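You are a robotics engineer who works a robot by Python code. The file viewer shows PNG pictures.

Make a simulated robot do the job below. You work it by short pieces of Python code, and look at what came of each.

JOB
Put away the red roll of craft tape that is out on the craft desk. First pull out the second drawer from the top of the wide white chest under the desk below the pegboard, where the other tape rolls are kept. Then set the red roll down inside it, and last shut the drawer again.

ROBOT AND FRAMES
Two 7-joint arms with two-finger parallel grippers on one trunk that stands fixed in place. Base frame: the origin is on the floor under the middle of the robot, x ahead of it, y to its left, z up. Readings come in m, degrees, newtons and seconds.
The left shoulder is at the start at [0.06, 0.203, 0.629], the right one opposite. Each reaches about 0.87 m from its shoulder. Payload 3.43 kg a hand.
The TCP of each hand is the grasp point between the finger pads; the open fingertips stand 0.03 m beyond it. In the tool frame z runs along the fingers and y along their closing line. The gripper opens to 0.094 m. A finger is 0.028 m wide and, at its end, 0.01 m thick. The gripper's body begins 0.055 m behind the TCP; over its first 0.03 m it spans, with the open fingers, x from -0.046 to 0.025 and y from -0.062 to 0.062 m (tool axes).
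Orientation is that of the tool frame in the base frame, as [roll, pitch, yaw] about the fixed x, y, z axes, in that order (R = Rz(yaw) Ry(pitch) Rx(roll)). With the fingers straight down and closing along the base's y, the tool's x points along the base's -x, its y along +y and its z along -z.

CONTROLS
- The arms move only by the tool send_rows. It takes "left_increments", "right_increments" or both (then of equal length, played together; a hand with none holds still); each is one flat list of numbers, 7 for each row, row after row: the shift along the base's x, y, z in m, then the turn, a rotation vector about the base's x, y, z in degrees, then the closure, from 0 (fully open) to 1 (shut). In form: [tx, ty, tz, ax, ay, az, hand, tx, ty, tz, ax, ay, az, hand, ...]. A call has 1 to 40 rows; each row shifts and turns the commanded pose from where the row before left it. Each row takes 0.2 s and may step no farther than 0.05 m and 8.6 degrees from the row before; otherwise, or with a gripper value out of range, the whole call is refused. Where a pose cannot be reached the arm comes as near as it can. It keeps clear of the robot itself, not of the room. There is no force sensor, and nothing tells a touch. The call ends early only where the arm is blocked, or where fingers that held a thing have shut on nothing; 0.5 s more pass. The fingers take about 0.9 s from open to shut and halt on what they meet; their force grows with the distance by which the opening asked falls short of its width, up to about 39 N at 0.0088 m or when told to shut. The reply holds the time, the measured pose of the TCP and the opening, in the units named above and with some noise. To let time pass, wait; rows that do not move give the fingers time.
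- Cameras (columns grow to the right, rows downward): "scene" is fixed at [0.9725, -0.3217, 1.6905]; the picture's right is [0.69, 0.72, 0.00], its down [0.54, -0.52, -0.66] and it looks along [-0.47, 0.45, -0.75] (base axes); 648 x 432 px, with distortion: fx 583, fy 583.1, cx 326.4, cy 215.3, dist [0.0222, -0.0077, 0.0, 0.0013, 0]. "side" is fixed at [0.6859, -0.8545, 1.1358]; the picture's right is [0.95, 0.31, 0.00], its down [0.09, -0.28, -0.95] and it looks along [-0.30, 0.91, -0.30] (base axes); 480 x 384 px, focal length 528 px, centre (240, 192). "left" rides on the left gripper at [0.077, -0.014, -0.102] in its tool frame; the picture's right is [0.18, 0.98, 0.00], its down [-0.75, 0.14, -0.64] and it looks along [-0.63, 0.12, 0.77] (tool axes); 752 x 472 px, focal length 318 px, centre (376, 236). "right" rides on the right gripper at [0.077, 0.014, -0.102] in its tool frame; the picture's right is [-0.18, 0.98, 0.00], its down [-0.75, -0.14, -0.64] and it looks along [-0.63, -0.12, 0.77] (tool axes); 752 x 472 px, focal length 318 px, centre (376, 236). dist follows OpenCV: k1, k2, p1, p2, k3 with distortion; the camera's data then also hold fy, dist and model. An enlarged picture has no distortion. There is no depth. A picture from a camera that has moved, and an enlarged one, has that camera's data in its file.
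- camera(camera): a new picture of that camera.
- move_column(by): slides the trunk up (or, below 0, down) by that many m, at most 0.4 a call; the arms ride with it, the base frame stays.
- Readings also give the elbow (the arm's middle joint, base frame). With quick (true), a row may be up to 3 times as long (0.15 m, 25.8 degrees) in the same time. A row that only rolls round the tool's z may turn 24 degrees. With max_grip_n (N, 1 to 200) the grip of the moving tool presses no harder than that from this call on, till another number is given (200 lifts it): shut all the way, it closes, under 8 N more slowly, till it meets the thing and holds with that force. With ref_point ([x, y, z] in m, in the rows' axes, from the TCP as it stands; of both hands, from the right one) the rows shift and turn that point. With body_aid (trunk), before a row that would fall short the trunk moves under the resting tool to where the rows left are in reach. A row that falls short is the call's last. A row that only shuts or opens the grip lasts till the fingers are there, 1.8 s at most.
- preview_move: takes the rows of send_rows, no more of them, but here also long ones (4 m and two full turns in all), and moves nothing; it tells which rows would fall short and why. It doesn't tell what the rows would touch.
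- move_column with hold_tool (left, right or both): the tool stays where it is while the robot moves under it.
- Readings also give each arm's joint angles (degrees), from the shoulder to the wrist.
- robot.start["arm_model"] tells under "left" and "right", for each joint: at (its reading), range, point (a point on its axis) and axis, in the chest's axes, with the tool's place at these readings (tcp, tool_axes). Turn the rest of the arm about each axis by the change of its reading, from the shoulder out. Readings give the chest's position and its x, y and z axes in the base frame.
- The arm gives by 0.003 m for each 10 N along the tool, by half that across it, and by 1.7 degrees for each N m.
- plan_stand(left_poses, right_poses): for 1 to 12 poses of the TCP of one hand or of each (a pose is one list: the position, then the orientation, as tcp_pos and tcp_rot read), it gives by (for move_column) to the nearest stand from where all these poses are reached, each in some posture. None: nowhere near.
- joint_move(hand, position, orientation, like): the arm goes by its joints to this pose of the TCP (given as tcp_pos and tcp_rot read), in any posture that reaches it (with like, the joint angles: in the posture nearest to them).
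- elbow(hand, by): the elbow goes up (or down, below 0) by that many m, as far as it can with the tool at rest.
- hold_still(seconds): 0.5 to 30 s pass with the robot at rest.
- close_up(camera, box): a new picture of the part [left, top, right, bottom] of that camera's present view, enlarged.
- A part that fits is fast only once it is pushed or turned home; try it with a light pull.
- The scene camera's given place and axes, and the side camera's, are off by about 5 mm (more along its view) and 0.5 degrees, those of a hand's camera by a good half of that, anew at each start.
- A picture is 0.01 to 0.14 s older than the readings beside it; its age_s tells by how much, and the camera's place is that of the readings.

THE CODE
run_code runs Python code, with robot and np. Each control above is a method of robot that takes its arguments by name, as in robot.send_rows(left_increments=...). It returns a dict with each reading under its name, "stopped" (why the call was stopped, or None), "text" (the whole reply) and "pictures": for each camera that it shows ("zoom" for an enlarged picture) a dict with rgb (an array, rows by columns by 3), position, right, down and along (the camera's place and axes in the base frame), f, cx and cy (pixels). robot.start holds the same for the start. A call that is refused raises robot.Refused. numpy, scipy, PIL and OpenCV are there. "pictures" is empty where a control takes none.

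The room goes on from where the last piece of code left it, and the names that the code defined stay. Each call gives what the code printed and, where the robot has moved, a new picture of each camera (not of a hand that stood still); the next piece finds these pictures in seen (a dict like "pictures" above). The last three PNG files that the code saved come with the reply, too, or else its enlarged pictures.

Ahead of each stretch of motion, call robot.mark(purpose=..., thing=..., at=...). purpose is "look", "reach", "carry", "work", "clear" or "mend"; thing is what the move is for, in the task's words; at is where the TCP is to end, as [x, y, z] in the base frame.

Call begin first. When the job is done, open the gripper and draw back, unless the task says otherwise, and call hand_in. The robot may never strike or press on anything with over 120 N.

Request:
begin()

```text
The code runs in /workdir/runs/start0.
time: 0.0
left_tcp_pos: [0.3314, 0.3073, 0.9245]
left_tcp_rot: [180.0, -0.1, 180.0]
left_gripper_width: 0.0939
left_joint angles: [44.8, -8.7, 48.7, 71.1, -14.9, 115.2, -2.8]
left_elbow: [0.0587, 0.2819, 0.9652]
right_tcp_pos: [0.3088, -0.0376, 0.9241]
right_tcp_rot: [179.9, 0.0, 179.9]
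right_gripper_width: 0.0939
right_joint angles: [-45.1, 11.5, 9.7, 69.5, -14.7, 115.1, 50.5]
right_elbow: [0.1272, -0.2409, 0.9626]
trunk travel left (down, up): [-0.184, 0.066]
chest position: [0.001, -0.0, 0.6275]
chest axes: [[1.0, 0.0002, -0.0014], [-0.0002, 1.0, -0.0006], [0.0014, 0.0006, 1.0]]
at 0 s; pictures: scene, right, left, side
```

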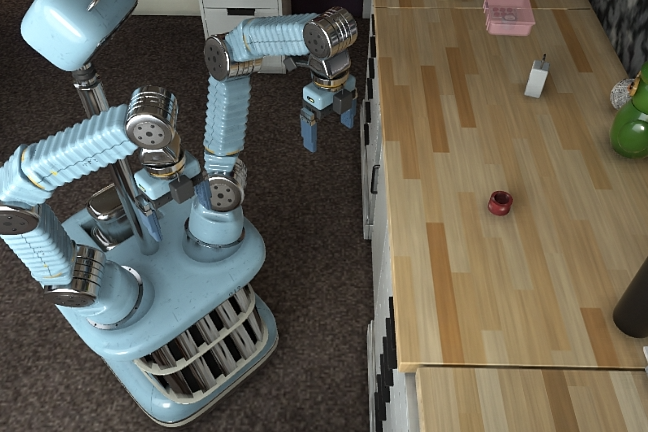

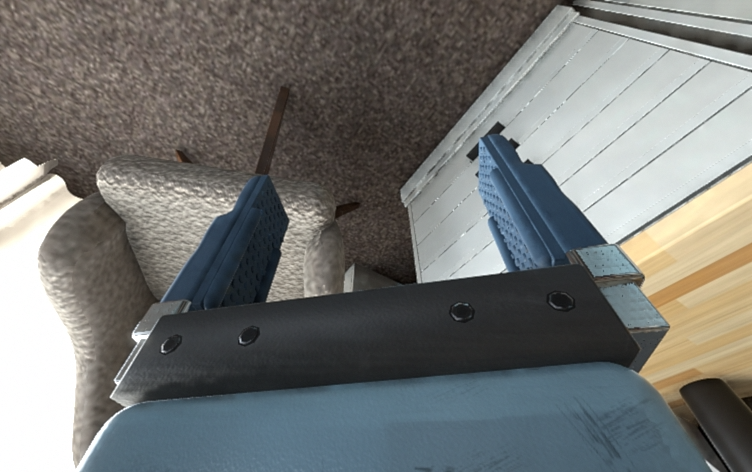

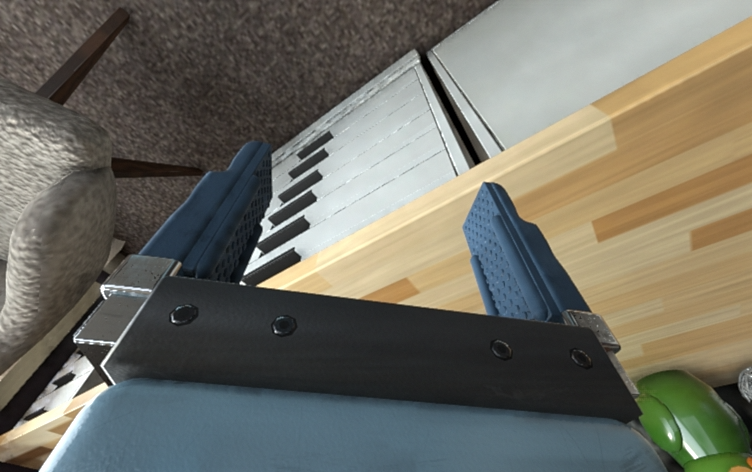

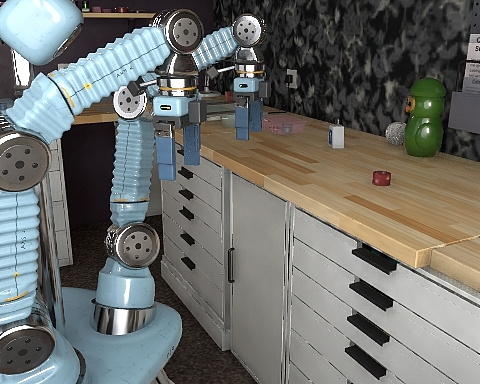

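```python
import json
from PIL import Image
print(robot.start.keys())
for k,v in robot.start.items():
    if k not in ('pictures','text'): print(k, v)
for k,p in robot.start['pictures'].items():
    print(k,{a:(b if a!='rgb' else b.shape) for a,b in p.items()})
    Image.fromarray(p['rgb']).resize((p['rgb'].shape[1]*2,p['rgb'].shape[0]*2),Image.LANCZOS).save(f'start_{k}.png') if k in('scene','side') else None
```

```text
dict_keys(['stopped', 'text', 'time', 'left_tcp_pos', 'left_tcp_rot', 'left_gripper_width', 'left_joint angles', 'left_elbow', 'right_tcp_pos', 'right_tcp_rot', 'right_gripper_width', 'right_joint angles', 'right_elbow', 'trunk travel left (down, up)', 'chest position', 'chest axes', 'pictures', 'arm_model'])
stopped None
time 0.0
left_tcp_pos [0.3314, 0.3073, 0.9245]
left_tcp_rot [180.0, -0.1, 180.0]
left_gripper_width 0.0939
left_joint angles [44.8, -8.7, 48.7, 71.1, -14.9, 115.2, -2.8]
left_elbow [0.0587, 0.2819, 0.9652]
right_tcp_pos [0.3088, -0.0376, 0.9241]
right_tcp_rot [179.9, 0.0, 179.9]
right_gripper_width 0.0939
right_joint angles [-45.1, 11.5, 9.7, 69.5, -14.7, 115.1, 50.5]
right_elbow [0.1272, -0.2409, 0.9626]
trunk travel left (down, up) [-0.184, 0.066]
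chest position [0.001, -0.0, 0.6275]
chest axes [[1.0, 0.0002, -0.0014], [-0.0002, 1.0, -0.0006], [0.0014, 0.0006, 1.0]]
arm_model {'left': {'at': [44.82, -8.75, 48.72, 71.12, -14.91, 115.17, -2.82], 'range': [[-129.0, 129.0], [-84.0, 118.0], [-147.0, 147.0], [2.0, 147.0], [-164.0, 164.0], [-115.0, 115.0], [-172.0, 172.0]], 'point': [[0.0593, 0.147, -0.1508], [0.0591, 0.2024, 0.0013], [0.0479, 0.2269, 0.1006], [0.0579, 0.2827, 0.3369], [0.134, 0.2958, 0.4121], [0.3286, 0.3054, 0.504], [0.3287, 0.3054, 0.434]], 'axis': [[-0.0013, 0.3423, 0.9396], [-0.7046, 0.6665, -0.2438], [0.1092, -0.2376, -0.9652], [0.0621, 0.9707, -0.232], [-0.9034, -0.0442, -0.4266], [-0.0492, 0.9988, 0.0008], [-0.0014, -0.0008, 1.0]], 'slides': [False, False, False, False, False, False, False], 'tcp': [0.3289, 0.3055, 0.299], 'tool_axes': [[-1.0, 0.0, -0.0014], [0.0, 1.0, 0.0008], [0.0014, 0.0008, -1.0]]}, 'right': {'at': [-45.12, 11.52, 9.71, 69.48, -14.71, 115.11, 50.51], 'range': [[-129.0, 129.0], [-84.0, 118.0], [-147.0, 147.0], [2.0, 147.0], [-164.0, 164.0], [-115.0, 115.0], [-172.0, 172.0]], 'point': [[0.0593, -0.1476, -0.151], [0.0591, -0.2032, 0.001], [0.0735, -0.2242, 0.1008], [0.1275, -0.2431, 0.337], [0.1834, -0.1898, 0.4121], [0.3073, -0.0393, 0.5038], [0.3074, -0.0392, 0.4338]], 'axis': [[0.0013, 0.3435, -0.9392], [-0.709, 0.6627, 0.2414], [0.1395, -0.2037, 0.9691], [-0.8154, 0.5317, 0.2292], [0.5751, 0.6985, 0.4258], [-0.7718, 0.6359, -0.0007], [0.0015, 0.0008, -1.0]], 'slides': [False, False, False, False, False, False, False], 'tcp': [0.3076, -0.0391, 0.2988], 'tool_axes': [[-1.0, 0.0, -0.0015], [0.0, 1.0, 0.0008], [0.0015, 0.0008, -1.0]]}}
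scene {'position': array([ 0.9725, -0.3217,  1.6905]), 'right': array([0.692 , 0.7219, 0.    ]), 'down': array([ 0.5443, -0.5218, -0.6569]), 'along': array([-0.4742,  0.4546, -0.754 ]), 'f': 583.0, 'cx': 326.4, 'cy': 215.3, 'fy': 583.1, 'dist': array([ 0.0222, -0.0077,  0.    ,  0.0013,  0.    ]), 'model': 'radial', 'age_s': 0.088, 'rgb': (432, 648, 3)}
right {'position': array([ 0.2323, -0.0226,  1.0268]), 'right': array([ 1.836e-01,  9.829e-01, -7.000e-04]), 'down': array([ 0.7549, -0.1405,  0.6406]), 'along': array([ 0.6295, -0.1182, -0.7679]), 'f': 317.9, 'cx': 376.0, 'cy': 236.0, 'age_s': 0.04, 'rgb': (472, 752, 3)}
left {'position': array([0.2537, 0.2927, 1.0263]), 'right': array([-0.183 ,  0.9831, -0.0011]), 'down': array([0.7546, 0.1413, 0.6408]), 'along': array([ 0.6301,  0.1164, -0.7678]), 'f': 317.9, 'cx': 376.0, 'cy': 236.0, 'age_s': 0.045, 'rgb': (472, 752, 3)}
side {'position': array([ 0.6859, -0.8545,  1.1358]), 'right': array([0.9507, 0.3102, 0.    ]), 'down': array([ 0.093, -0.285, -0.954]), 'along': array([-0.2959,  0.9069, -0.2998]), 'f': 527.5, 'cx': 240.0, 'cy': 192.0, 'age_s': 0.076, 'rgb': (384, 480, 3)}
at 0 s; pictures: start_scene.png, start_side.png
```

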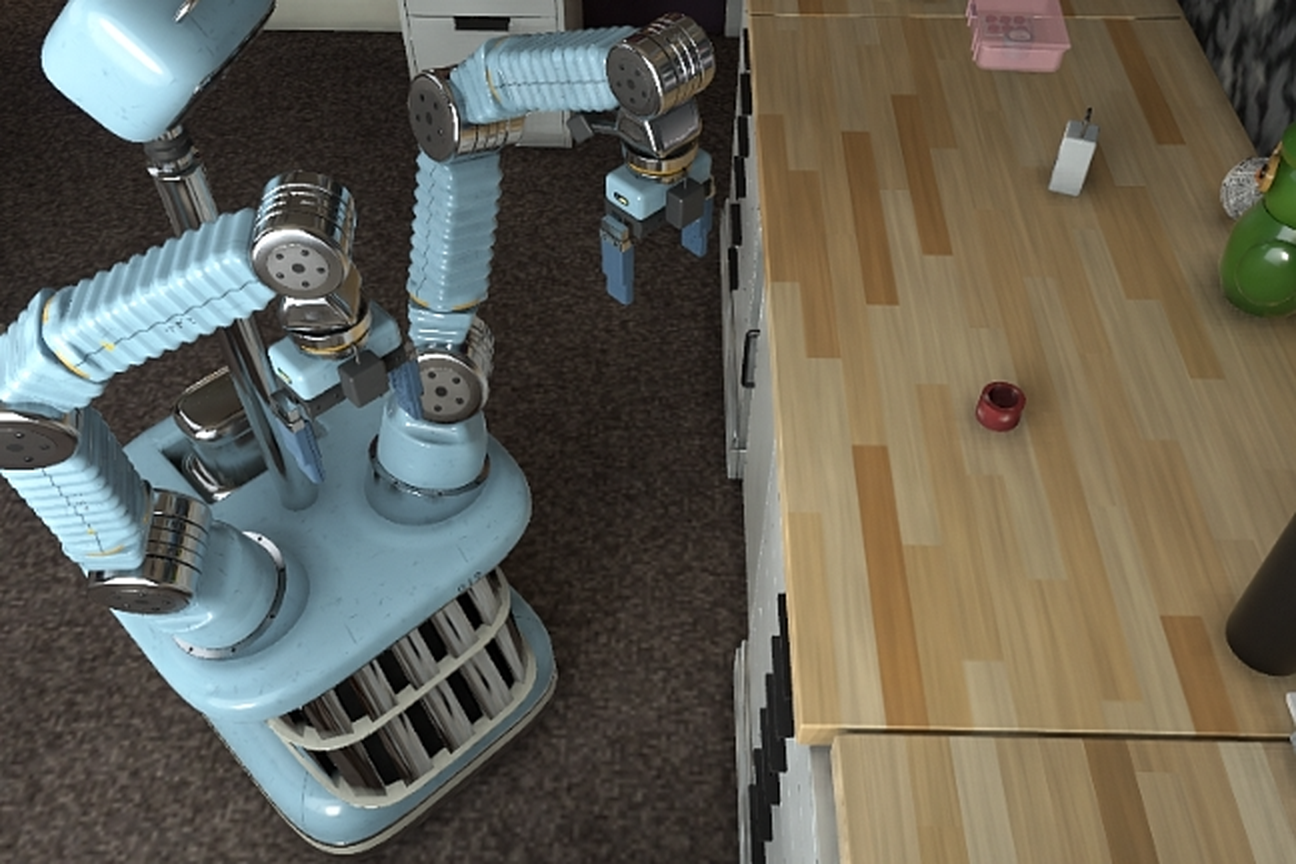

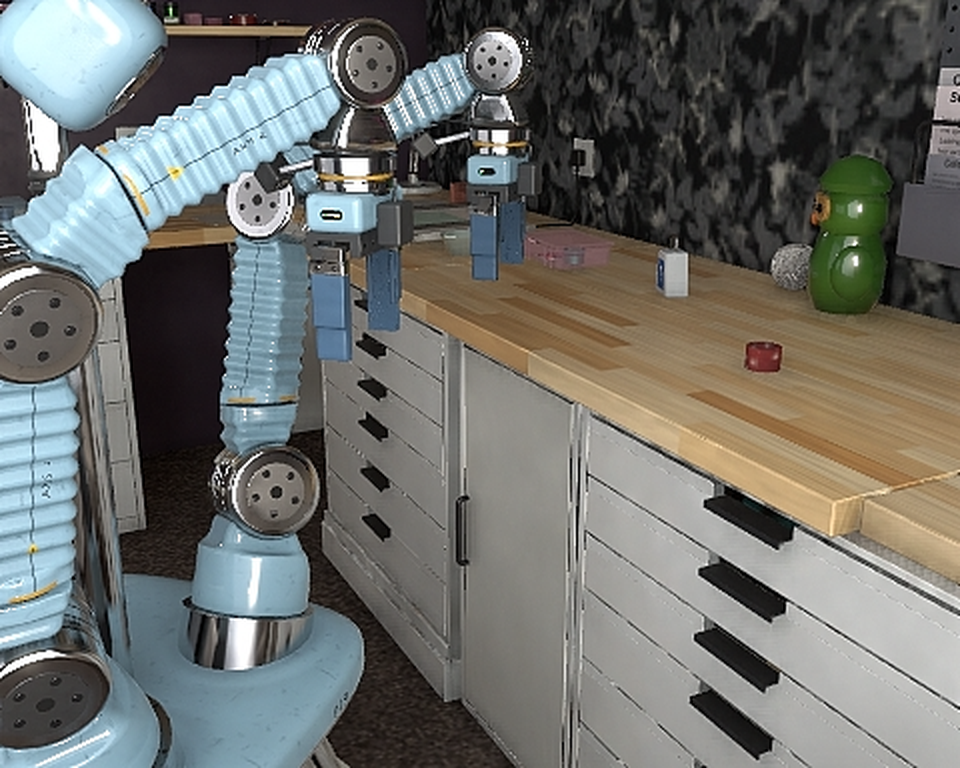

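```python
Z={}
def zoom(name,cam,box):
    r=robot.close_up(camera=cam,box=box)
    p=r['pictures']['zoom']; Z[name]=p
    Image.fromarray(p['rgb']).save(name+'.png')
    print(name,p['rgb'].shape,{a:b for a,b in p.items() if a!='rgb'})
    return p
zoom('s_handles','side',[320,220,440,340])
zoom('s_peg','side',[340,0,480,200])
zoom('c_handles','scene',[340,270,460,432])
```

```text
s_handles (384, 480, 3) {'position': array([ 0.6859, -0.8545,  1.1358]), 'right': array([0.9507, 0.3102, 0.    ]), 'down': array([ 0.093, -0.285, -0.954]), 'along': array([-0.2959,  0.9069, -0.2998]), 'f': 1688.1, 'cx': -208.0, 'cy': -89.6, 'age_s': 0.076}
s_peg (384, 480, 3) {'position': array([ 0.6859, -0.8545,  1.1358]), 'right': array([0.9507, 0.3102, 0.    ]), 'down': array([ 0.093, -0.285, -0.954]), 'along': array([-0.2959,  0.9069, -0.2998]), 'f': 1012.8, 'cx': 19.2, 'cy': 368.6, 'age_s': 0.076}
c_handles (436, 648, 3) {'position': array([ 0.9725, -0.3217,  1.6905]), 'right': array([0.692 , 0.7219, 0.    ]), 'down': array([ 0.5443, -0.5218, -0.6569]), 'along': array([-0.4742,  0.4546, -0.754 ]), 'f': 1575.3, 'cx': 125.6, 'cy': -147.7, 'age_s': 0.088}
at 0 s; pictures: s_handles.png, s_peg.png, c_handles.png
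```

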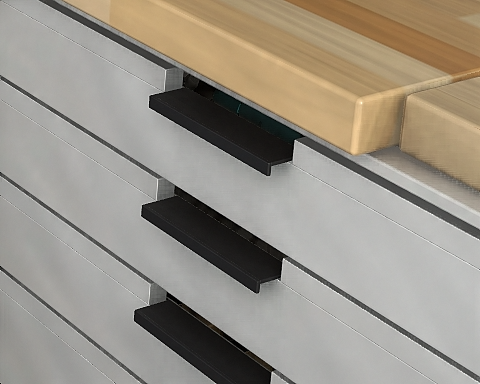

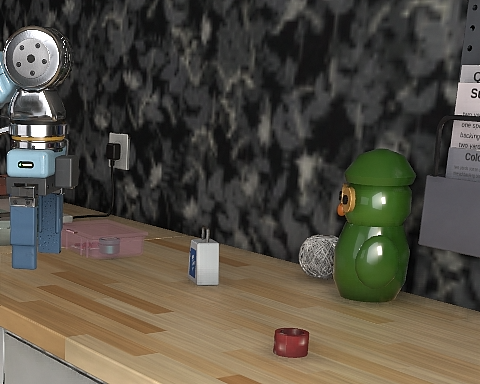

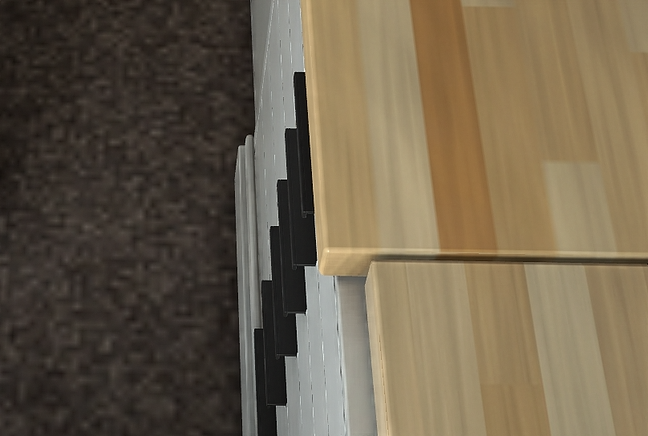

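```python
def zoom(name,cam,box,s=2):
    r=robot.close_up(camera=cam,box=box)
    p=r['pictures']['zoom']; Z[name]=p
    im=Image.fromarray(p['rgb']); im.resize((im.width*s,im.height*s),Image.LANCZOS).save(name+'.png')
    print(name,p['rgb'].shape,{a:b for a,b in p.items() if a in('f','cx','cy')})
    return p
zoom('s_h2','side',[335,265,415,329])
zoom('c_h2','scene',[335,290,443,390])
zoom('s_roll','side',[341,146,421,210])
```

```text
s_h2 (384, 480, 3) {'f': 3165.1, 'cx': -570.0, 'cy': -438.0}
c_h2 (436, 648, 3) {'f': 2548.8, 'cx': 51.0, 'cy': -326.1}
s_roll (384, 480, 3) {'f': 3165.1, 'cx': -606.0, 'cy': 276.0}
at 0 s; pictures: s_h2.png, c_h2.png, s_roll.png
```

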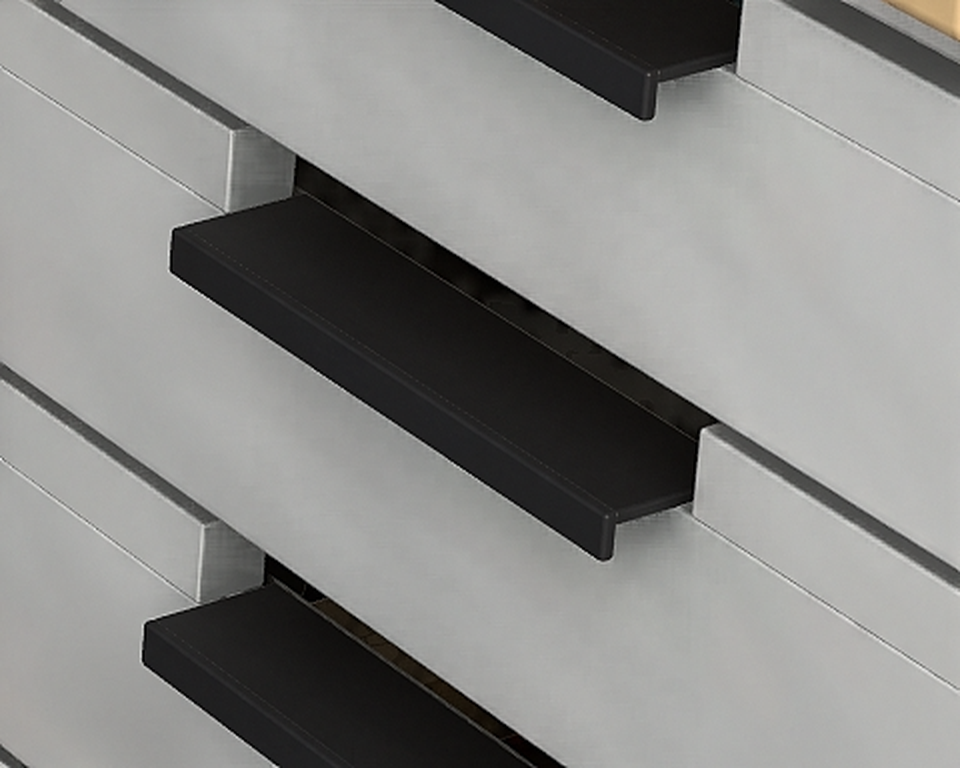

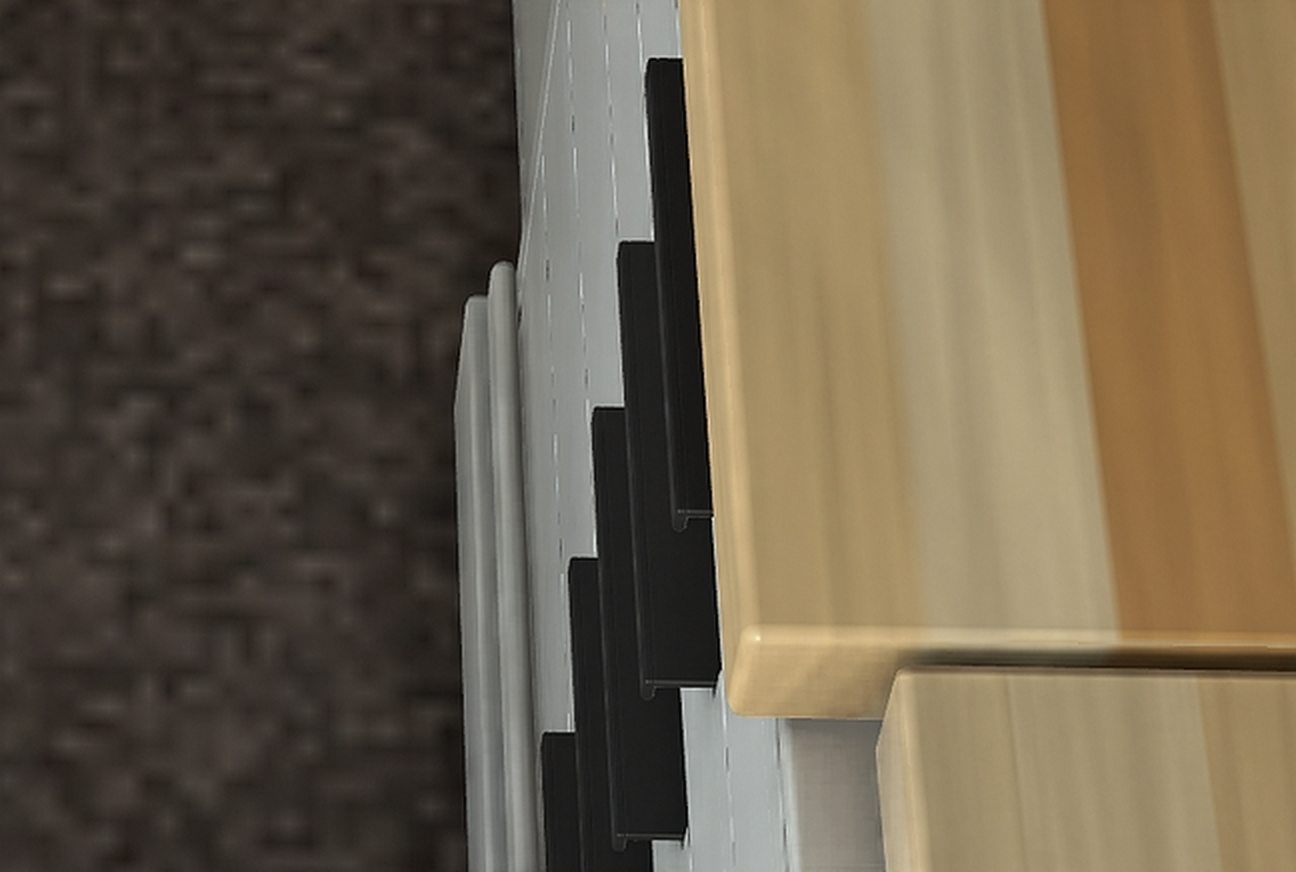

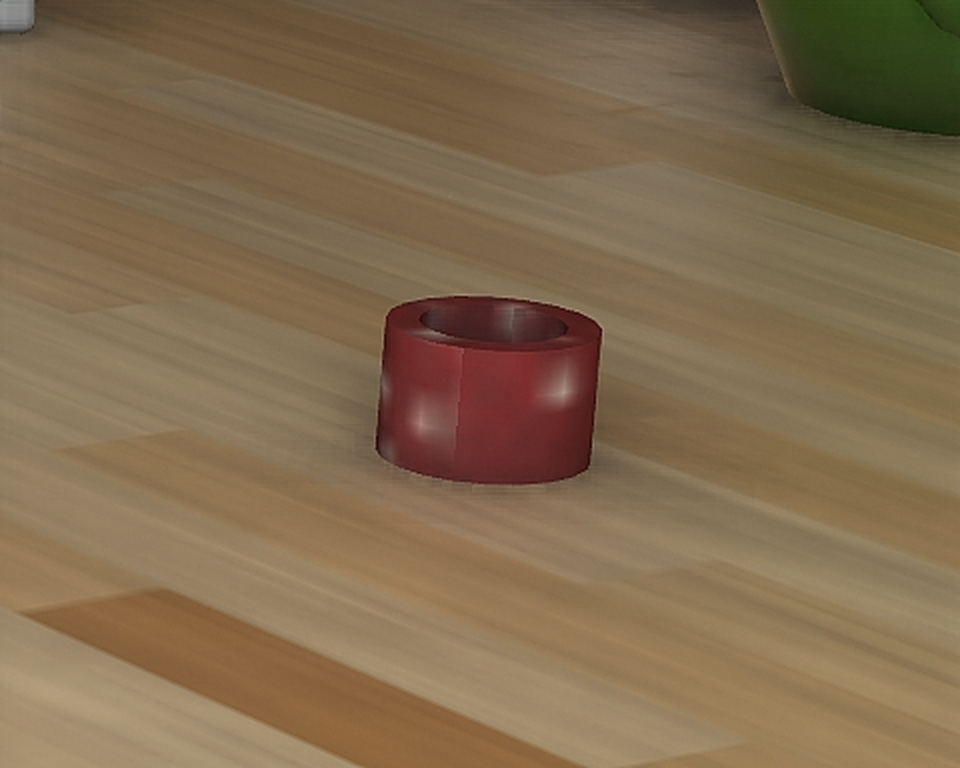

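```python
zoom('c_roll','scene',[446,167,554,239])
zoom('s_corner','side',[370,215,450,279])
zoom('r_chest','right',[380,0,752,240])
```

```text
c_roll (436, 648, 3) {'f': 3524.9, 'cx': -721.6, 'cy': 292.1}
s_corner (384, 480, 3) {'f': 3165.1, 'cx': -780.0, 'cy': -138.0}
r_chest (472, 752, 3) {'f': 625.2, 'cx': 12.5, 'cy': 464.1}
at 0 s; pictures: c_roll.png, s_corner.png, r_chest.png
```

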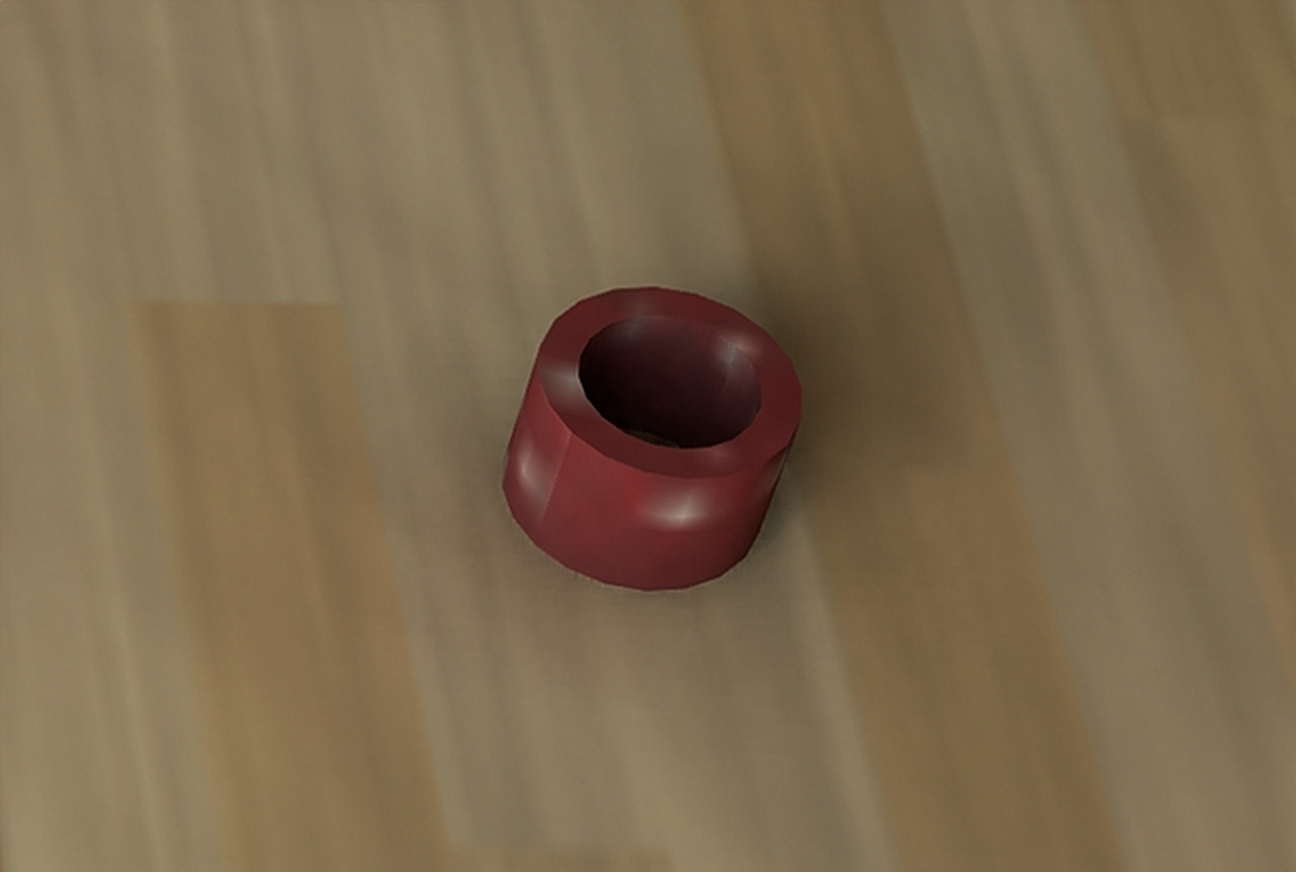

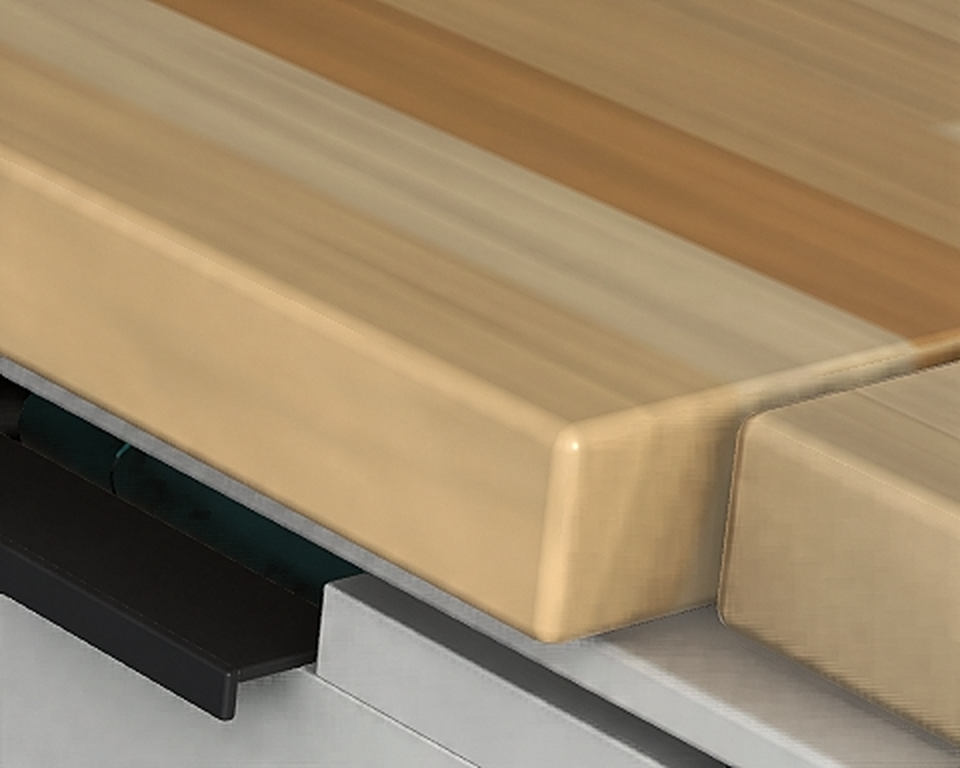

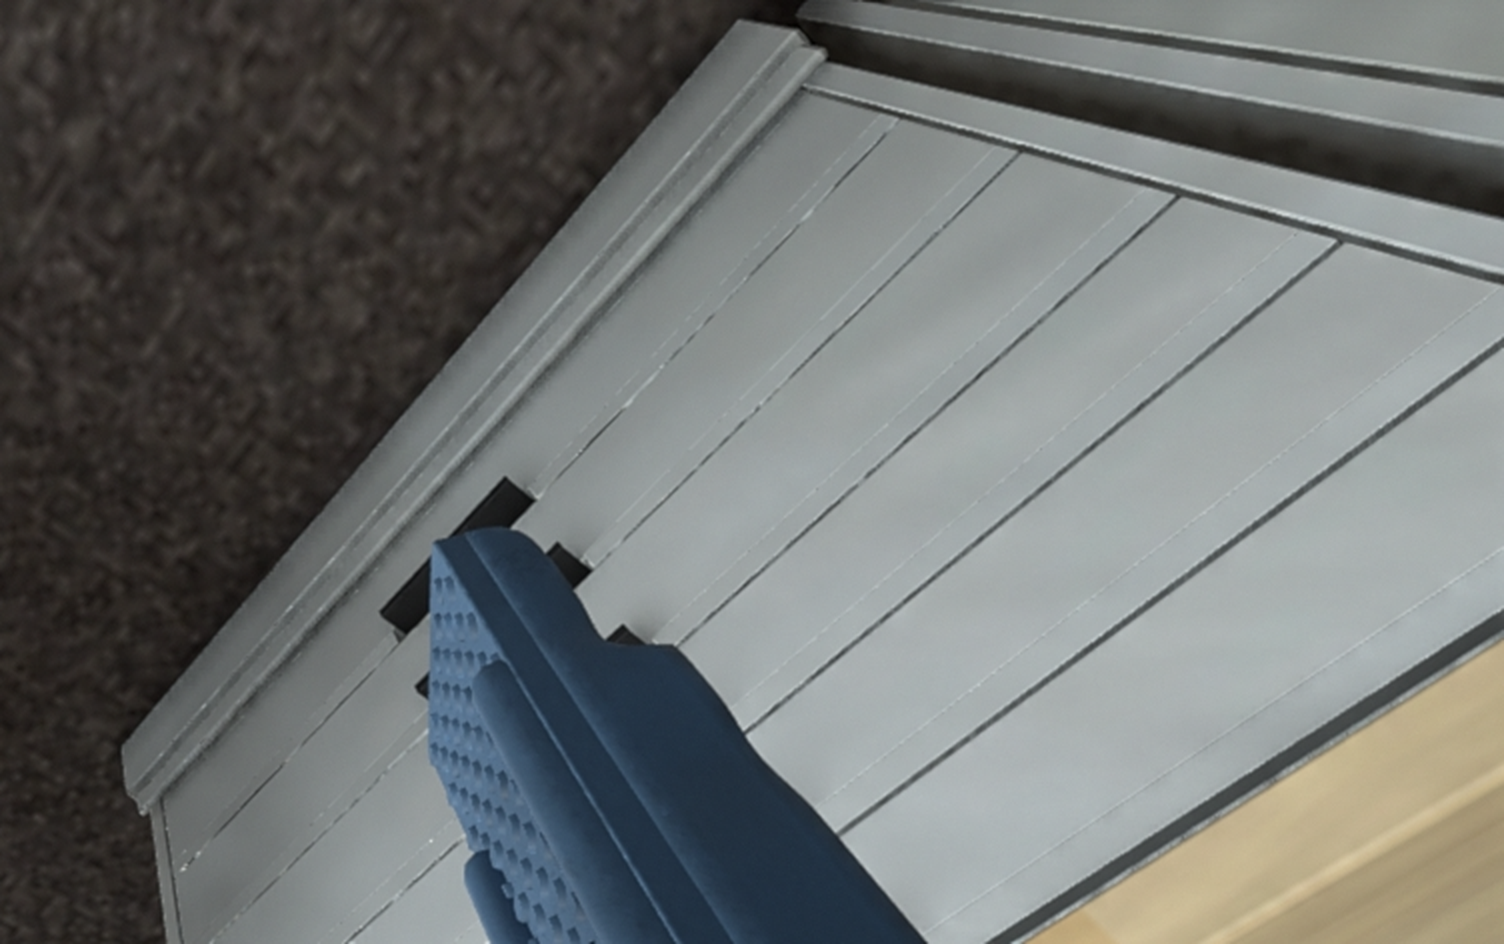

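```python
import cv2
np.set_printoptions(precision=4,suppress=True)
def ray(p,u,v,s=1):
    u=u/s; v=v/s
    if 'dist' in p and p.get('dist') is not None:
        K=np.array([[p['f'],0,p['cx']],[0,p.get('fy',p['f']),p['cy']],[0,0,1]])
        x,y=cv2.undistortPoints(np.array([[[u,v]]],float),K,np.array(p['dist']))[0,0]
    else:
        x=(u-p['cx'])/p['f']; y=(v-p['cy'])/p['f']
    d=np.array(p['along'])+x*np.array(p['right'])+y*np.array(p['down'])
    return np.array(p['position']),d/np.linalg.norm(d)
def tri(*rs):
    A=np.zeros((3,3));b=np.zeros(3)
    for o,d in rs:
        M=np.eye(3)-np.outer(d,d);A+=M;b+=M@o
    X=np.linalg.solve(A,b)
    return X,[round(float(np.linalg.norm(np.cross(X-o,d))),4) for o,d in rs]
def onz(r,z):
    o,d=r; return o+d*(z-o[2])/d[2]
def onplane(r,P,n):
    o,d=r; return o+d*((P-o)@n)/(d@n)
def proj(p,X,s=1):
    q=np.array(X)-p['position']; z=q@p['along']; x=q@p['right']/z; y=q@p['down']/z
    if 'dist' in p:
        k1,k2,p1,p2,k3=p['dist']; r2=x*x+y*y; c=1+k1*r2+k2*r2*r2
        x,y=x*c+2*p1*x*y+p2*(r2+2*x*x), y*c+p1*(r2+2*y*y)+2*p2*x*y
    return np.array([p['cx']+p['f']*x,p['cy']+p['f']*y])*s
S=robot.start['pictures']
pts={
'h2_near_top':tri(ray(Z['s_h2'],610,514,2),ray(Z['c_h2'],645,682,2)),
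'h2_far_top':tri(ray(Z['s_h2'],174,231,2),ray(Z['c_h2'],620,242,2)),
'h1_near_top':tri(ray(Z['s_h2'],651,74,2),ray(Z['c_h2'],678,511,2)),
'h3_far_top':tri(ray(Z['s_h2'],146,624,2),ray(Z['c_h2'],595,408,2)),
'desk_corner':tri(ray(Z['s_corner'],570,432,2),ray(Z['c_h2'],750,632,2)),
'desk_corner_bot':tri(ray(Z['s_corner'],548,642,2),ray(Z['c_h2'],733,714,2)),
'desk2_corner':tri(ray(Z['s_corner'],748,418,2),ray(Z['c_h2'],900,672,2)),
'roll_top':tri(ray(Z['s_roll'],494,323,2),ray(Z['c_roll'],670,382,2)),
}
for k,v in pts.items(): print(k,v)
```

```text
h2_near_top (array([0.669 , 0.1471, 0.5888]), [0.0035, 0.0035])
h2_far_top (array([0.5854, 0.2307, 0.588 ]), [0.0039, 0.0039])
h1_near_top (array([0.6692, 0.1479, 0.6707]), [0.0033, 0.0033])
h3_far_top (array([0.5852, 0.2306, 0.5052]), [0.0039, 0.0039])
desk_corner (array([0.7171, 0.1074, 0.7376]), [0.0027, 0.0027])
desk_corner_bot (array([0.7173, 0.1069, 0.7021]), [0.0027, 0.0027])
desk2_corner (array([0.7437, 0.123 , 0.737 ]), [0.0026, 0.0026])
roll_top (array([0.6226, 0.5366, 0.7687]), [0.0039, 0.0039])
at 0 s; pictures: none, as the robot has not moved
```

```python
zoom('s_fing','side',[145,95,275,199])
zoom('c_fingL','scene',[276,90,384,162])
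zoom('c_fingR','scene',[120,170,228,245])
for nm,key in (('s_fing','left'),('s_fing','right'),('c_fingL','left'),('c_fingR','right')):
    T=np.array(robot.start[key+'_tcp_pos'])
    for sy in(-1,1):
        print(nm,key,sy,proj(Z[nm],T+[0,sy*0.052,-0.03],2))
```

```text
s_fing (384, 480, 3) {'f': 1947.8, 'cx': 350.8, 'cy': 358.2}
c_fingL (436, 648, 3) {'f': 3501.0, 'cx': 302.5, 'cy': 753.8}
c_fingR (436, 648, 3) {'f': 3392.8, 'cx': 1210.2, 'cy': 263.4}
s_fing left -1 [725.4163 324.5702]
s_fing left 1 [821.9935 263.1405]
s_fing right -1 [163.5199 616.606 ]
s_fing right 1 [345.0182 507.5034]
c_fingL left -1 [442.3006 744.45  ]
c_fingL left 1 [881.7436 461.1207]
c_fingR right -1 [481.0472 797.9879]
c_fingR right 1 [1043.907   441.1941]
at 0 s; pictures: s_fing.png, c_fingL.png, c_fingR.png
```

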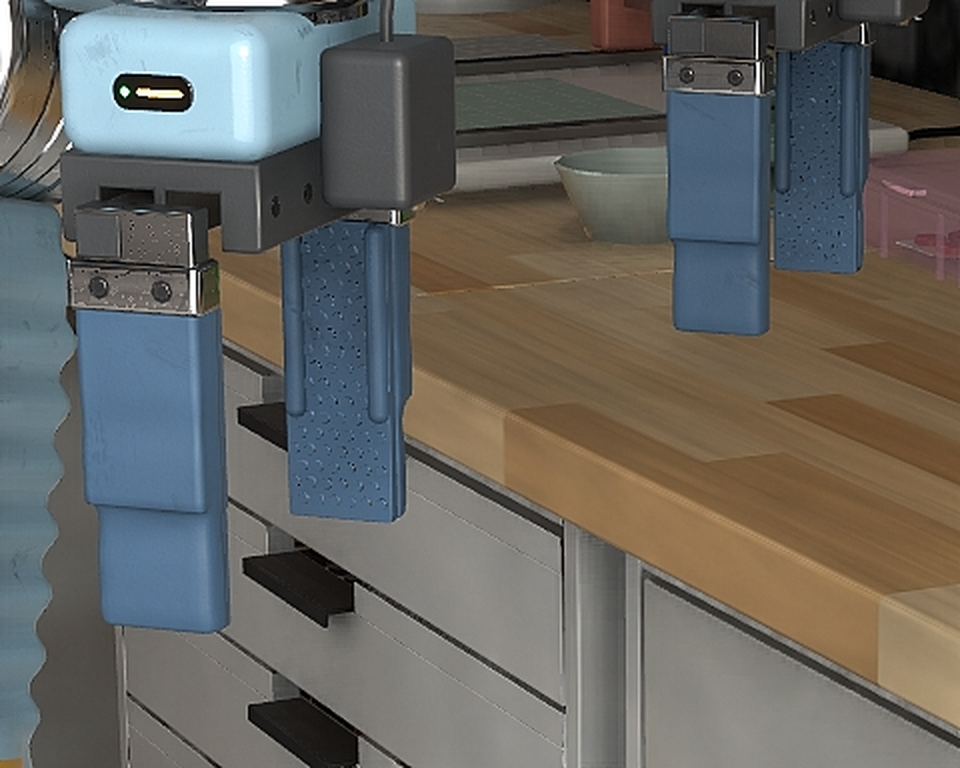

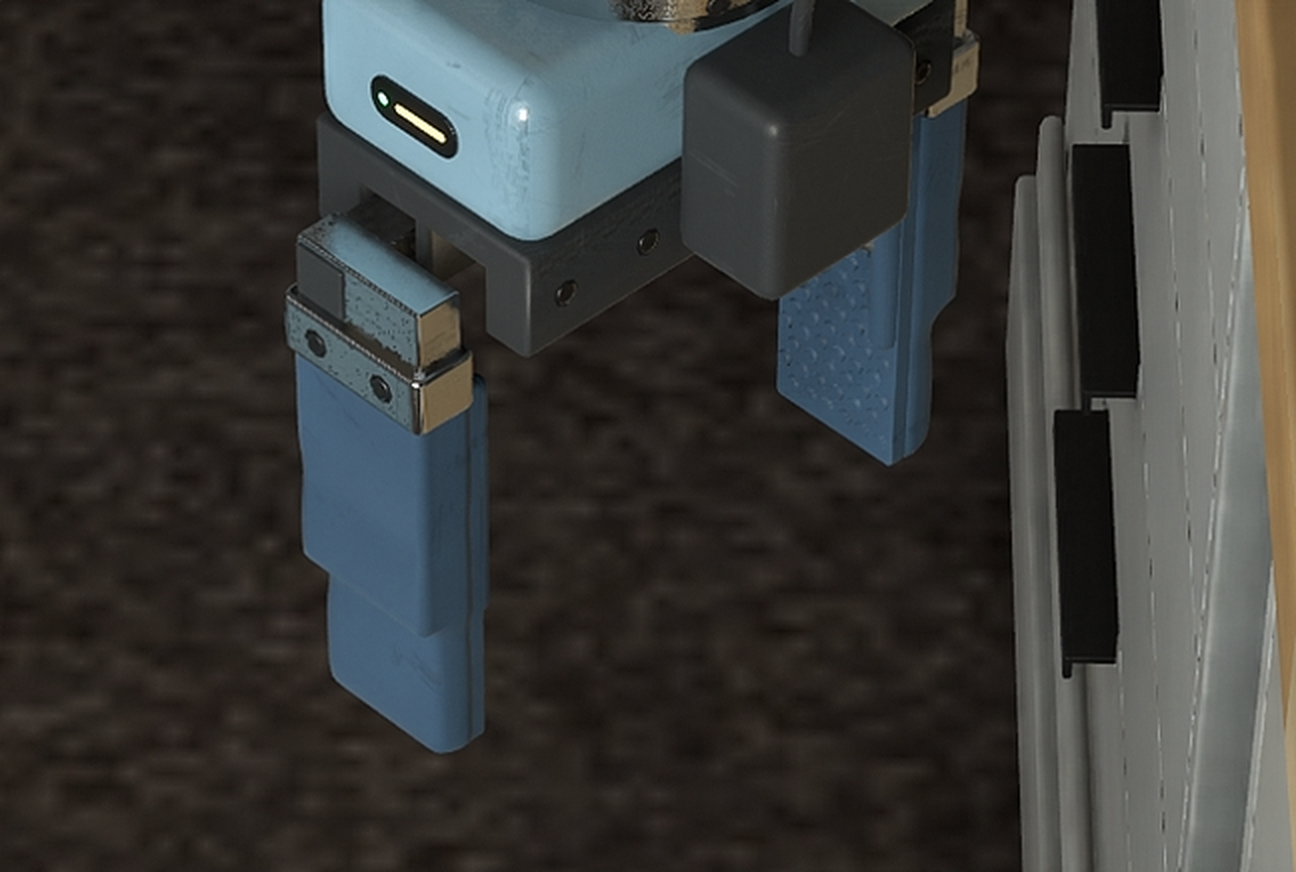

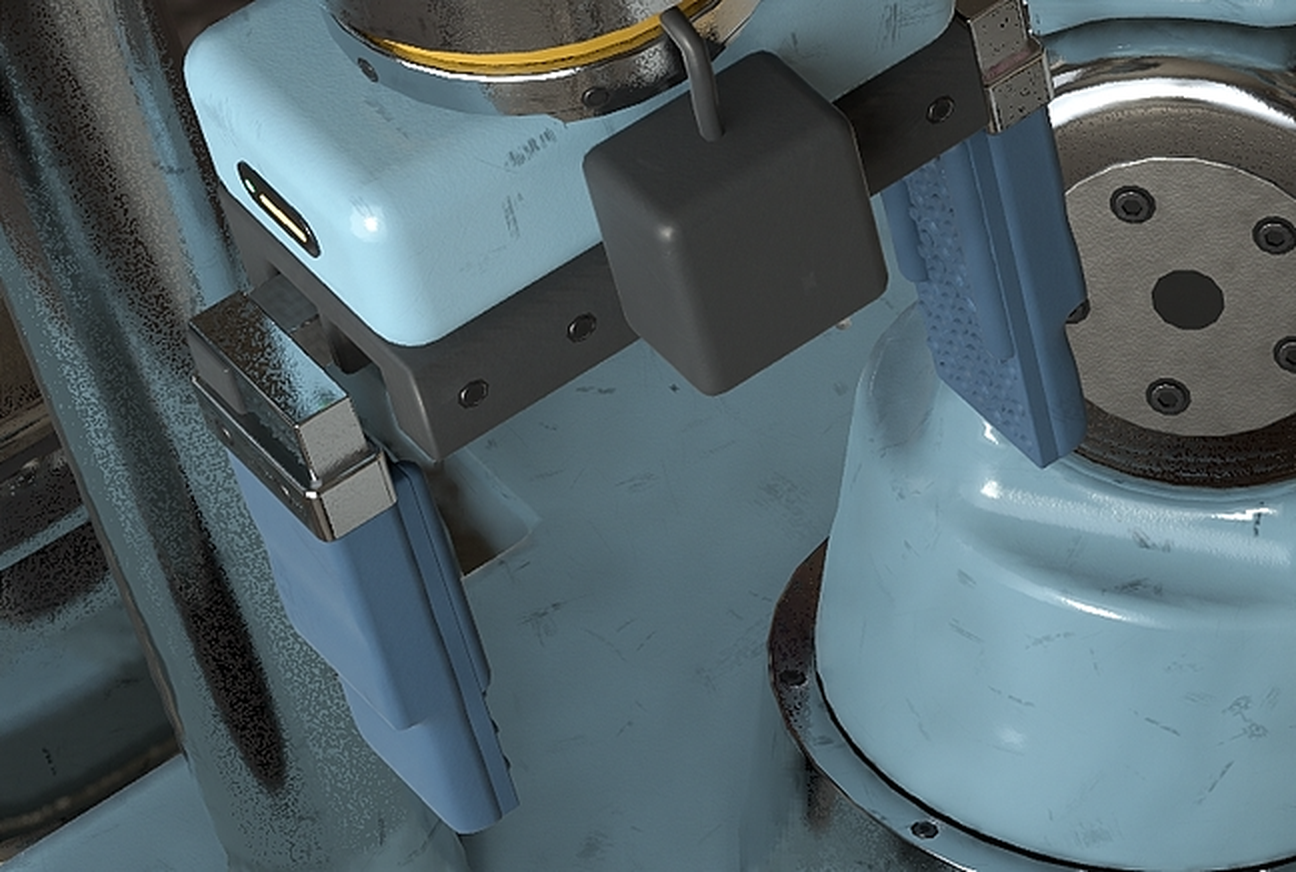

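```python
from scipy.optimize import least_squares
from scipy.spatial.transform import Rotation as Rot, Slerp
TL=np.array(robot.start['left_tcp_pos']);TR=np.array(robot.start['right_tcp_pos'])
w=0.0138
known=[('s_fing',TR+[-w,.047,-.03],(290,514)),('s_fing',TR+[w,.047,-.03],(392,522)),
('s_fing',TL+[-w,.047,-.03],(776,269)),('s_fing',TL+[w,.047,-.03],(857,273)),
('c_fingL',TL+[-w,.047,-.03],(778,390)),('c_fingL',TL+[w,.047,-.03],(890,465)),('c_fingL',TL+[w,-.047,-.03],(485,733)),
('c_fingR',TR+[-w,.047,-.03],(938,373)),('c_fingR',TR+[w,.047,-.03],(1042,468)),('c_fingR',TR+[w,-.047,-.03],(519,804))]
free={'h2n':[('s_h2',610,514),('c_h2',645,682)],'h2f':[('s_h2',174,231),('c_h2',622,242)],'h1n':[('s_h2',651,74),('c_h2',678,511)],
'h3f':[('s_h2',146,624),('c_h2',596,408)],'dc':[('s_corner',570,432),('c_h2',750,632)],'dcb':[('s_corner',548,642),('c_h2',733,714)],
'd2':[('s_corner',748,418),('c_h2',900,672)],'roll':[('s_roll',494,323),('c_roll',670,382)]}
def corr(p,c):
    q=dict(p); R=Rot.from_rotvec(c[3:]).as_matrix()
    q['position']=np.array(p['position'])+c[:3]
    for k in('right','down','along'): q[k]=R@np.array(p[k])
    return q
names=list(free)
def res(x):
    C={'s':x[:6],'c':x[6:12]}; r=[]
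    for nm,X,uv in known:
        p=corr(Z[nm],C[nm[0]]); dist=np.linalg.norm(X-p['position'])
        r+=list((proj(p,X,2)-uv)/2/p['f']*dist/0.001)
    for i,k in enumerate(names):
        X=x[12+3*i:15+3*i]
        for nm,u,v in free[k]:
            p=corr(Z[nm],C[nm[0]]); dist=np.linalg.norm(X-p['position'])
            r+=list((proj(p,X,2)-(u,v))/2/p['f']*dist/0.0008)
    for c in C.values(): r+=list(c[:3]/0.005)+list(c[3:]/np.radians(0.4))
    return np.array(r)
x0=np.r_[np.zeros(12),np.concatenate([tri(*[ray(Z[a],u,v,2) for a,u,v in free[k]])[0] for k in names])]
sol=least_squares(res,x0); x=sol.x
CS,CC=x[:6],x[6:12]
print(CS[:3],np.degrees(CS[3:]),CC[:3],np.degrees(CC[3:]),np.abs(sol.fun).max())
P={k:x[12+3*i:15+3*i] for i,k in enumerate(names)}
U=np.array([1,-1,0])/2**.5; N=np.array([1,1,0])/2**.5; EZ=np.array([0,0,1.])
def d(X): return np.array([X@U,X@N,X[2]])
def W(u,n,z): return u*U+n*N+z*EZ
for k,v in P.items(): print(k,v,d(v))
sc=corr(S['scene'],CC); sd=corr(S['side'],CS)
zt=P['dc'][2]+0.001
print('desk edge far',d(onz(ray(sc,751,16,2),zt)),d(onz(ray(sc,773,370,2),zt)), d(onz(ray(sd,528,352,2),zt)))
h=corr(Z['s_h2'],CS)
zh=P['h2n'][2]
print('handle root near',d(onz(ray(h,693,492,2),zh)),'back far',d(onz(ray(h,303,194,2),zh)))
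print('lip bottom',d(onplane(ray(h,605,560,2),P['h2n'],N)))
nf=d(onz(ray(h,693,492,2),zh))[1]
for nm,uv in dict(top=(700,432),plate_under=(693,503),nexttop=(203,527)).items(): print(nm,d(onplane(ray(h,*uv,2),W(0,nf,0),N)))
print('drawer left edge',d(onplane(ray(sd,588,475,2),W(0,nf,0),N)))
for uv in [(1340,242),(1178,197),(1020,152),(897,120),(160,800)]: print('rcam',d(onplane(ray(Z['r_chest'],*uv,2),W(0,nf,0),N)))
r_=corr(Z['s_roll'],CS); dist=(P['roll']-r_['position'])@r_['along']; print('roll dia',217/2/r_['f']*dist*0.966,'h',134/2/r_['f']*dist/0.96)
for uv in [(530,500),(510,440),(520,540),(480,570)]: print('platform',d(onz(ray(sc,*uv,2),0.42)))
```

```text
[-0.0006 -0.004   0.0014] [ 0.0125  0.1032 -0.1139] [-0.0007  0.0026 -0.0034] [-0.196  -0.2229 -0.2156] 1.0966324462246917
h2n [0.6724 0.1459 0.5876] [0.3723 0.5787 0.5876]
h2f [0.5893 0.2297 0.5867] [0.2543 0.5791 0.5867]
h1n [0.6726 0.1466 0.6699] [0.3719 0.5793 0.6699]
h3f [0.589  0.2294 0.5039] [0.2543 0.5787 0.5039]
dc [0.7203 0.1062 0.737 ] [0.4343 0.5845 0.737 ]
dcb [0.7205 0.1058 0.7013] [0.4347 0.5843 0.7013]
d2 [0.7469 0.1216 0.7365] [0.4422 0.6141 0.7365]
roll [0.6276 0.5315 0.7692] [0.068  0.8196 0.7692]
desk edge far [-0.7524  0.5841  0.738 ] [0.0024 0.5811 0.738 ] [-0.1457  0.5839  0.738 ]
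handle root near [0.3734 0.5965 0.5876] back far [0.2548 0.609  0.5876]
lip bottom [0.3724 0.5787 0.5787]
top [0.3736 0.5965 0.5993]
plate_under [0.3736 0.5965 0.5856]
nexttop [0.2478 0.5965 0.5167]
drawer left edge [-0.0029  0.5965  0.6022]
rcam [-0.0067  0.5965  0.52  ]
rcam [-0.007   0.5965  0.4366]
rcam [-0.0079  0.5965  0.3283]
rcam [-0.0074  0.5965  0.2189]
rcam [0.6248 0.5965 0.1067]
roll dia 0.04598202965811878 h 0.030618565671124285
platform [-0.0515  0.2775  0.42  ]
platform [-0.1582  0.2397  0.42  ]
platform [0.0153 0.27   0.42  ]
platform [0.0638 0.2223 0.42  ]
at 0 s; pictures: none, as the robot has not moved
```

```python
def Rof(rpy): return Rot.from_euler('xyz',rpy,degrees=True)
cmd={'left':[TL.copy(),Rof(robot.start['left_tcp_rot']),0.0],'right':[TR.copy(),Rof(robot.start['right_tcp_rot']),0.0]}
def bez(Ps,t):
    Ps=[np.array(p,float) for p in Ps]
    while len(Ps)>1: Ps=[(1-t)*a+t*b for a,b in zip(Ps[:-1],Ps[1:])]
    return Ps[0]
def ss(t): t=min(max(t,0),1); return t*t*(3-2*t)
def path(st,ctrl,R1,g1,n,rspan=(0,1),gspan=(0,1)):
    p0,R0,g0=st; rows=[]; pp,Rp=p0,R0
    rv=(R1*R0.inv()).as_rotvec()
    for i in range(1,n+1):
        t=i/n; p=bez([p0]+list(ctrl),ss(t))
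        R=Rot.from_rotvec(rv*ss((t-rspan[0])/(rspan[1]-rspan[0])))*R0
        g=g0+(g1-g0)*min(max((t-gspan[0])/(gspan[1]-gspan[0]),0),1)
        rows.append(np.r_[p-pp,(R*Rp.inv()).as_rotvec(degrees=True),g]); pp,Rp=p,R
    rows=np.array(rows)
    return rows,[pp,Rp,g1]
def lim(rows): return round(np.linalg.norm(rows[:,:3],axis=1).max(),4),round(np.linalg.norm(rows[:,3:6],axis=1).max(),2)
def fl(*rs): return [float(v) for v in np.vstack(rs).ravel()]
RH=Rot.from_matrix(np.c_[-U,EZ,N])
print(RH.as_euler('xyz',degrees=True))
r1,s1=path(cmd['right'],[W(0.30,0.36,0.80),W(0.313,0.40,0.5825),W(0.313,0.505,0.5825)],RH,0.55,20,rspan=(0,0.92),gspan=(0.3,0.8))
r2,s2=path(s1,[W(0.313,0.562,0.5825)],RH,0.55,4)
r3,s3=path(s2,[W(0.313,0.31,0.5825)],RH,1,10)
print(lim(r1))
print(robot.preview_move(right_increments=fl(r1))['text'])
print(robot.preview_move(right_increments=fl(r1,r2,r3)))
def Rtilt(az,tilt):
    a=np.radians(az);t=np.radians(tilt); hdir=np.array([np.cos(a),np.sin(a),0])
    z=hdir*np.sin(t)-EZ*np.cos(t); y=np.cross(EZ,hdir); return Rot.from_matrix(np.c_[np.cross(y,z),y,z])
RC=np.r_[P['roll'][:2],0.754]
for tilt in (20,25,30,35,40):
    RG=Rtilt(30,tilt); zt_=RG.as_matrix()[:,2]; G=RC+[0,0,0.003]-0.02*zt_
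    l1,t1=path(cmd['left'],[G-0.09*zt_],RG,0.15,12); l2,t2=path(t1,[G],RG,0.15,5)
    print(tilt,G,robot.preview_move(left_increments=fl(l1,l2))['text'])
```

```text
[ 90.   0. 135.]
(np.float64(0.0397), np.float64(8.0))
every row is in reach
{'stopped': None, 'text': 'right hand would fall short: row 33, 34 (row 33: joint 4 at its end (1 is at the shoulder); short by 0.009 m and 0.0 degrees; the last pose is in reach with the trunk moved by 0.05 m; with body_aid the robot looks for a place from which the rows are in reach)', 'right hand would fall short': 'row 33, 34 (row 33: joint 4 at its end (1 is at the shoulder); short by 0.009 m and 0.0 degrees; the last pose is in reach with the trunk moved by 0.05 m; with body_aid the robot looks for a place from which the rows are in reach)', 'pictures': {}}
20 [0.6217 0.5281 0.7758] left hand would fall short: row 9, 10, 11 (row 9: joint 6 at its end (1 is at the shoulder); short by 0.013 m and 1.0 degrees; the last pose is in reach with the trunk moved by 0.05 m; with body_aid the robot looks for a place from which the rows are in reach)
25 [0.6203 0.5273 0.7751] every row is in reach
30 [0.6189 0.5265 0.7743] every row is in reach
35 [0.6177 0.5258 0.7734] every row is in reach
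40 [0.6165 0.5251 0.7723] every row is in reach
at 0 s; pictures: scene, side
```

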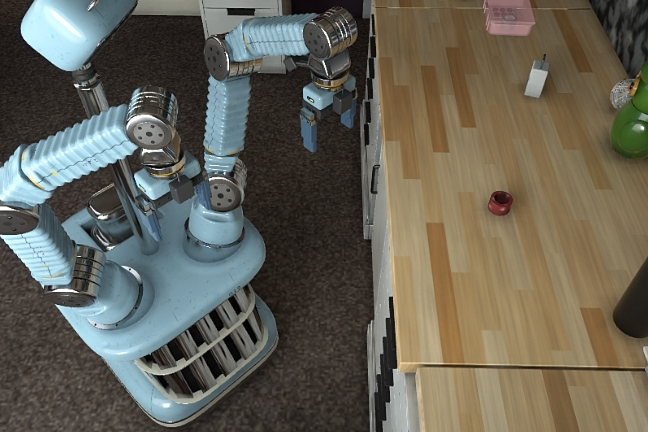

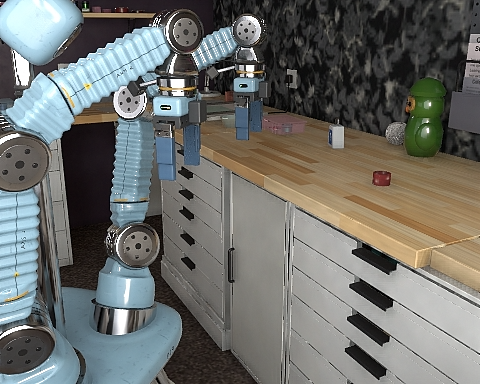

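```python
UH=0.325; ZH=0.5825
r1,s1=path(cmd['right'],[W(0.31,0.36,0.80),W(UH,0.40,ZH),W(UH,0.515,ZH)],RH,0.6,20,rspan=(0,0.92),gspan=(0.3,0.8))
r2,s2=path(s1,[W(UH,0.562,ZH)],RH,0.6,4)
r3,s3=path(s2,[W(UH,0.332,ZH)],RH,1,10)
print(lim(r1),robot.preview_move(right_increments=fl(r1,r2,r3))['text'])
robot.mark(purpose='reach',thing='handle of the second drawer from the top',at=[float(v) for v in W(UH,0.562,ZH)])
r=robot.send_rows(right_increments=fl(r1)); cmd['right']=s1
print(r['text']); print(d(np.array(r['right_tcp_pos'])))
```

```text
(np.float64(0.0401), np.float64(8.0)) every row is in reach
time: 5.2
left_tcp_pos: [0.3317, 0.3069, 0.9245]
left_tcp_rot: [-179.9, -0.1, 180.0]
left_gripper_width: 0.0939
left_joint angles: [44.8, -8.8, 48.7, 71.1, -14.8, 115.2, -2.8]
left_elbow: [0.0587, 0.2819, 0.9652]
right_tcp_pos: [0.5942, 0.1327, 0.5842]
right_tcp_rot: [90.2, 0.0, 135.0]
right_gripper_width: 0.0377
right_joint angles: [26.8, 85.9, 69.0, 111.0, -7.0, -39.5, 1.5]
right_elbow: [0.3799, -0.3235, 0.5982]
right joints allow a turn about the tool's z of: [220.0, -340.0]
trunk travel left (down, up): [-0.184, 0.066]
chest position: [0.0015, -0.0001, 0.6275]
chest axes: [[1.0, 0.0, -0.0022], [0.0, 1.0, -0.0005], [0.0022, 0.0005, 1.0]]
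[0.3263 0.514  0.5842]
at 5 s; pictures: scene, right, side
```

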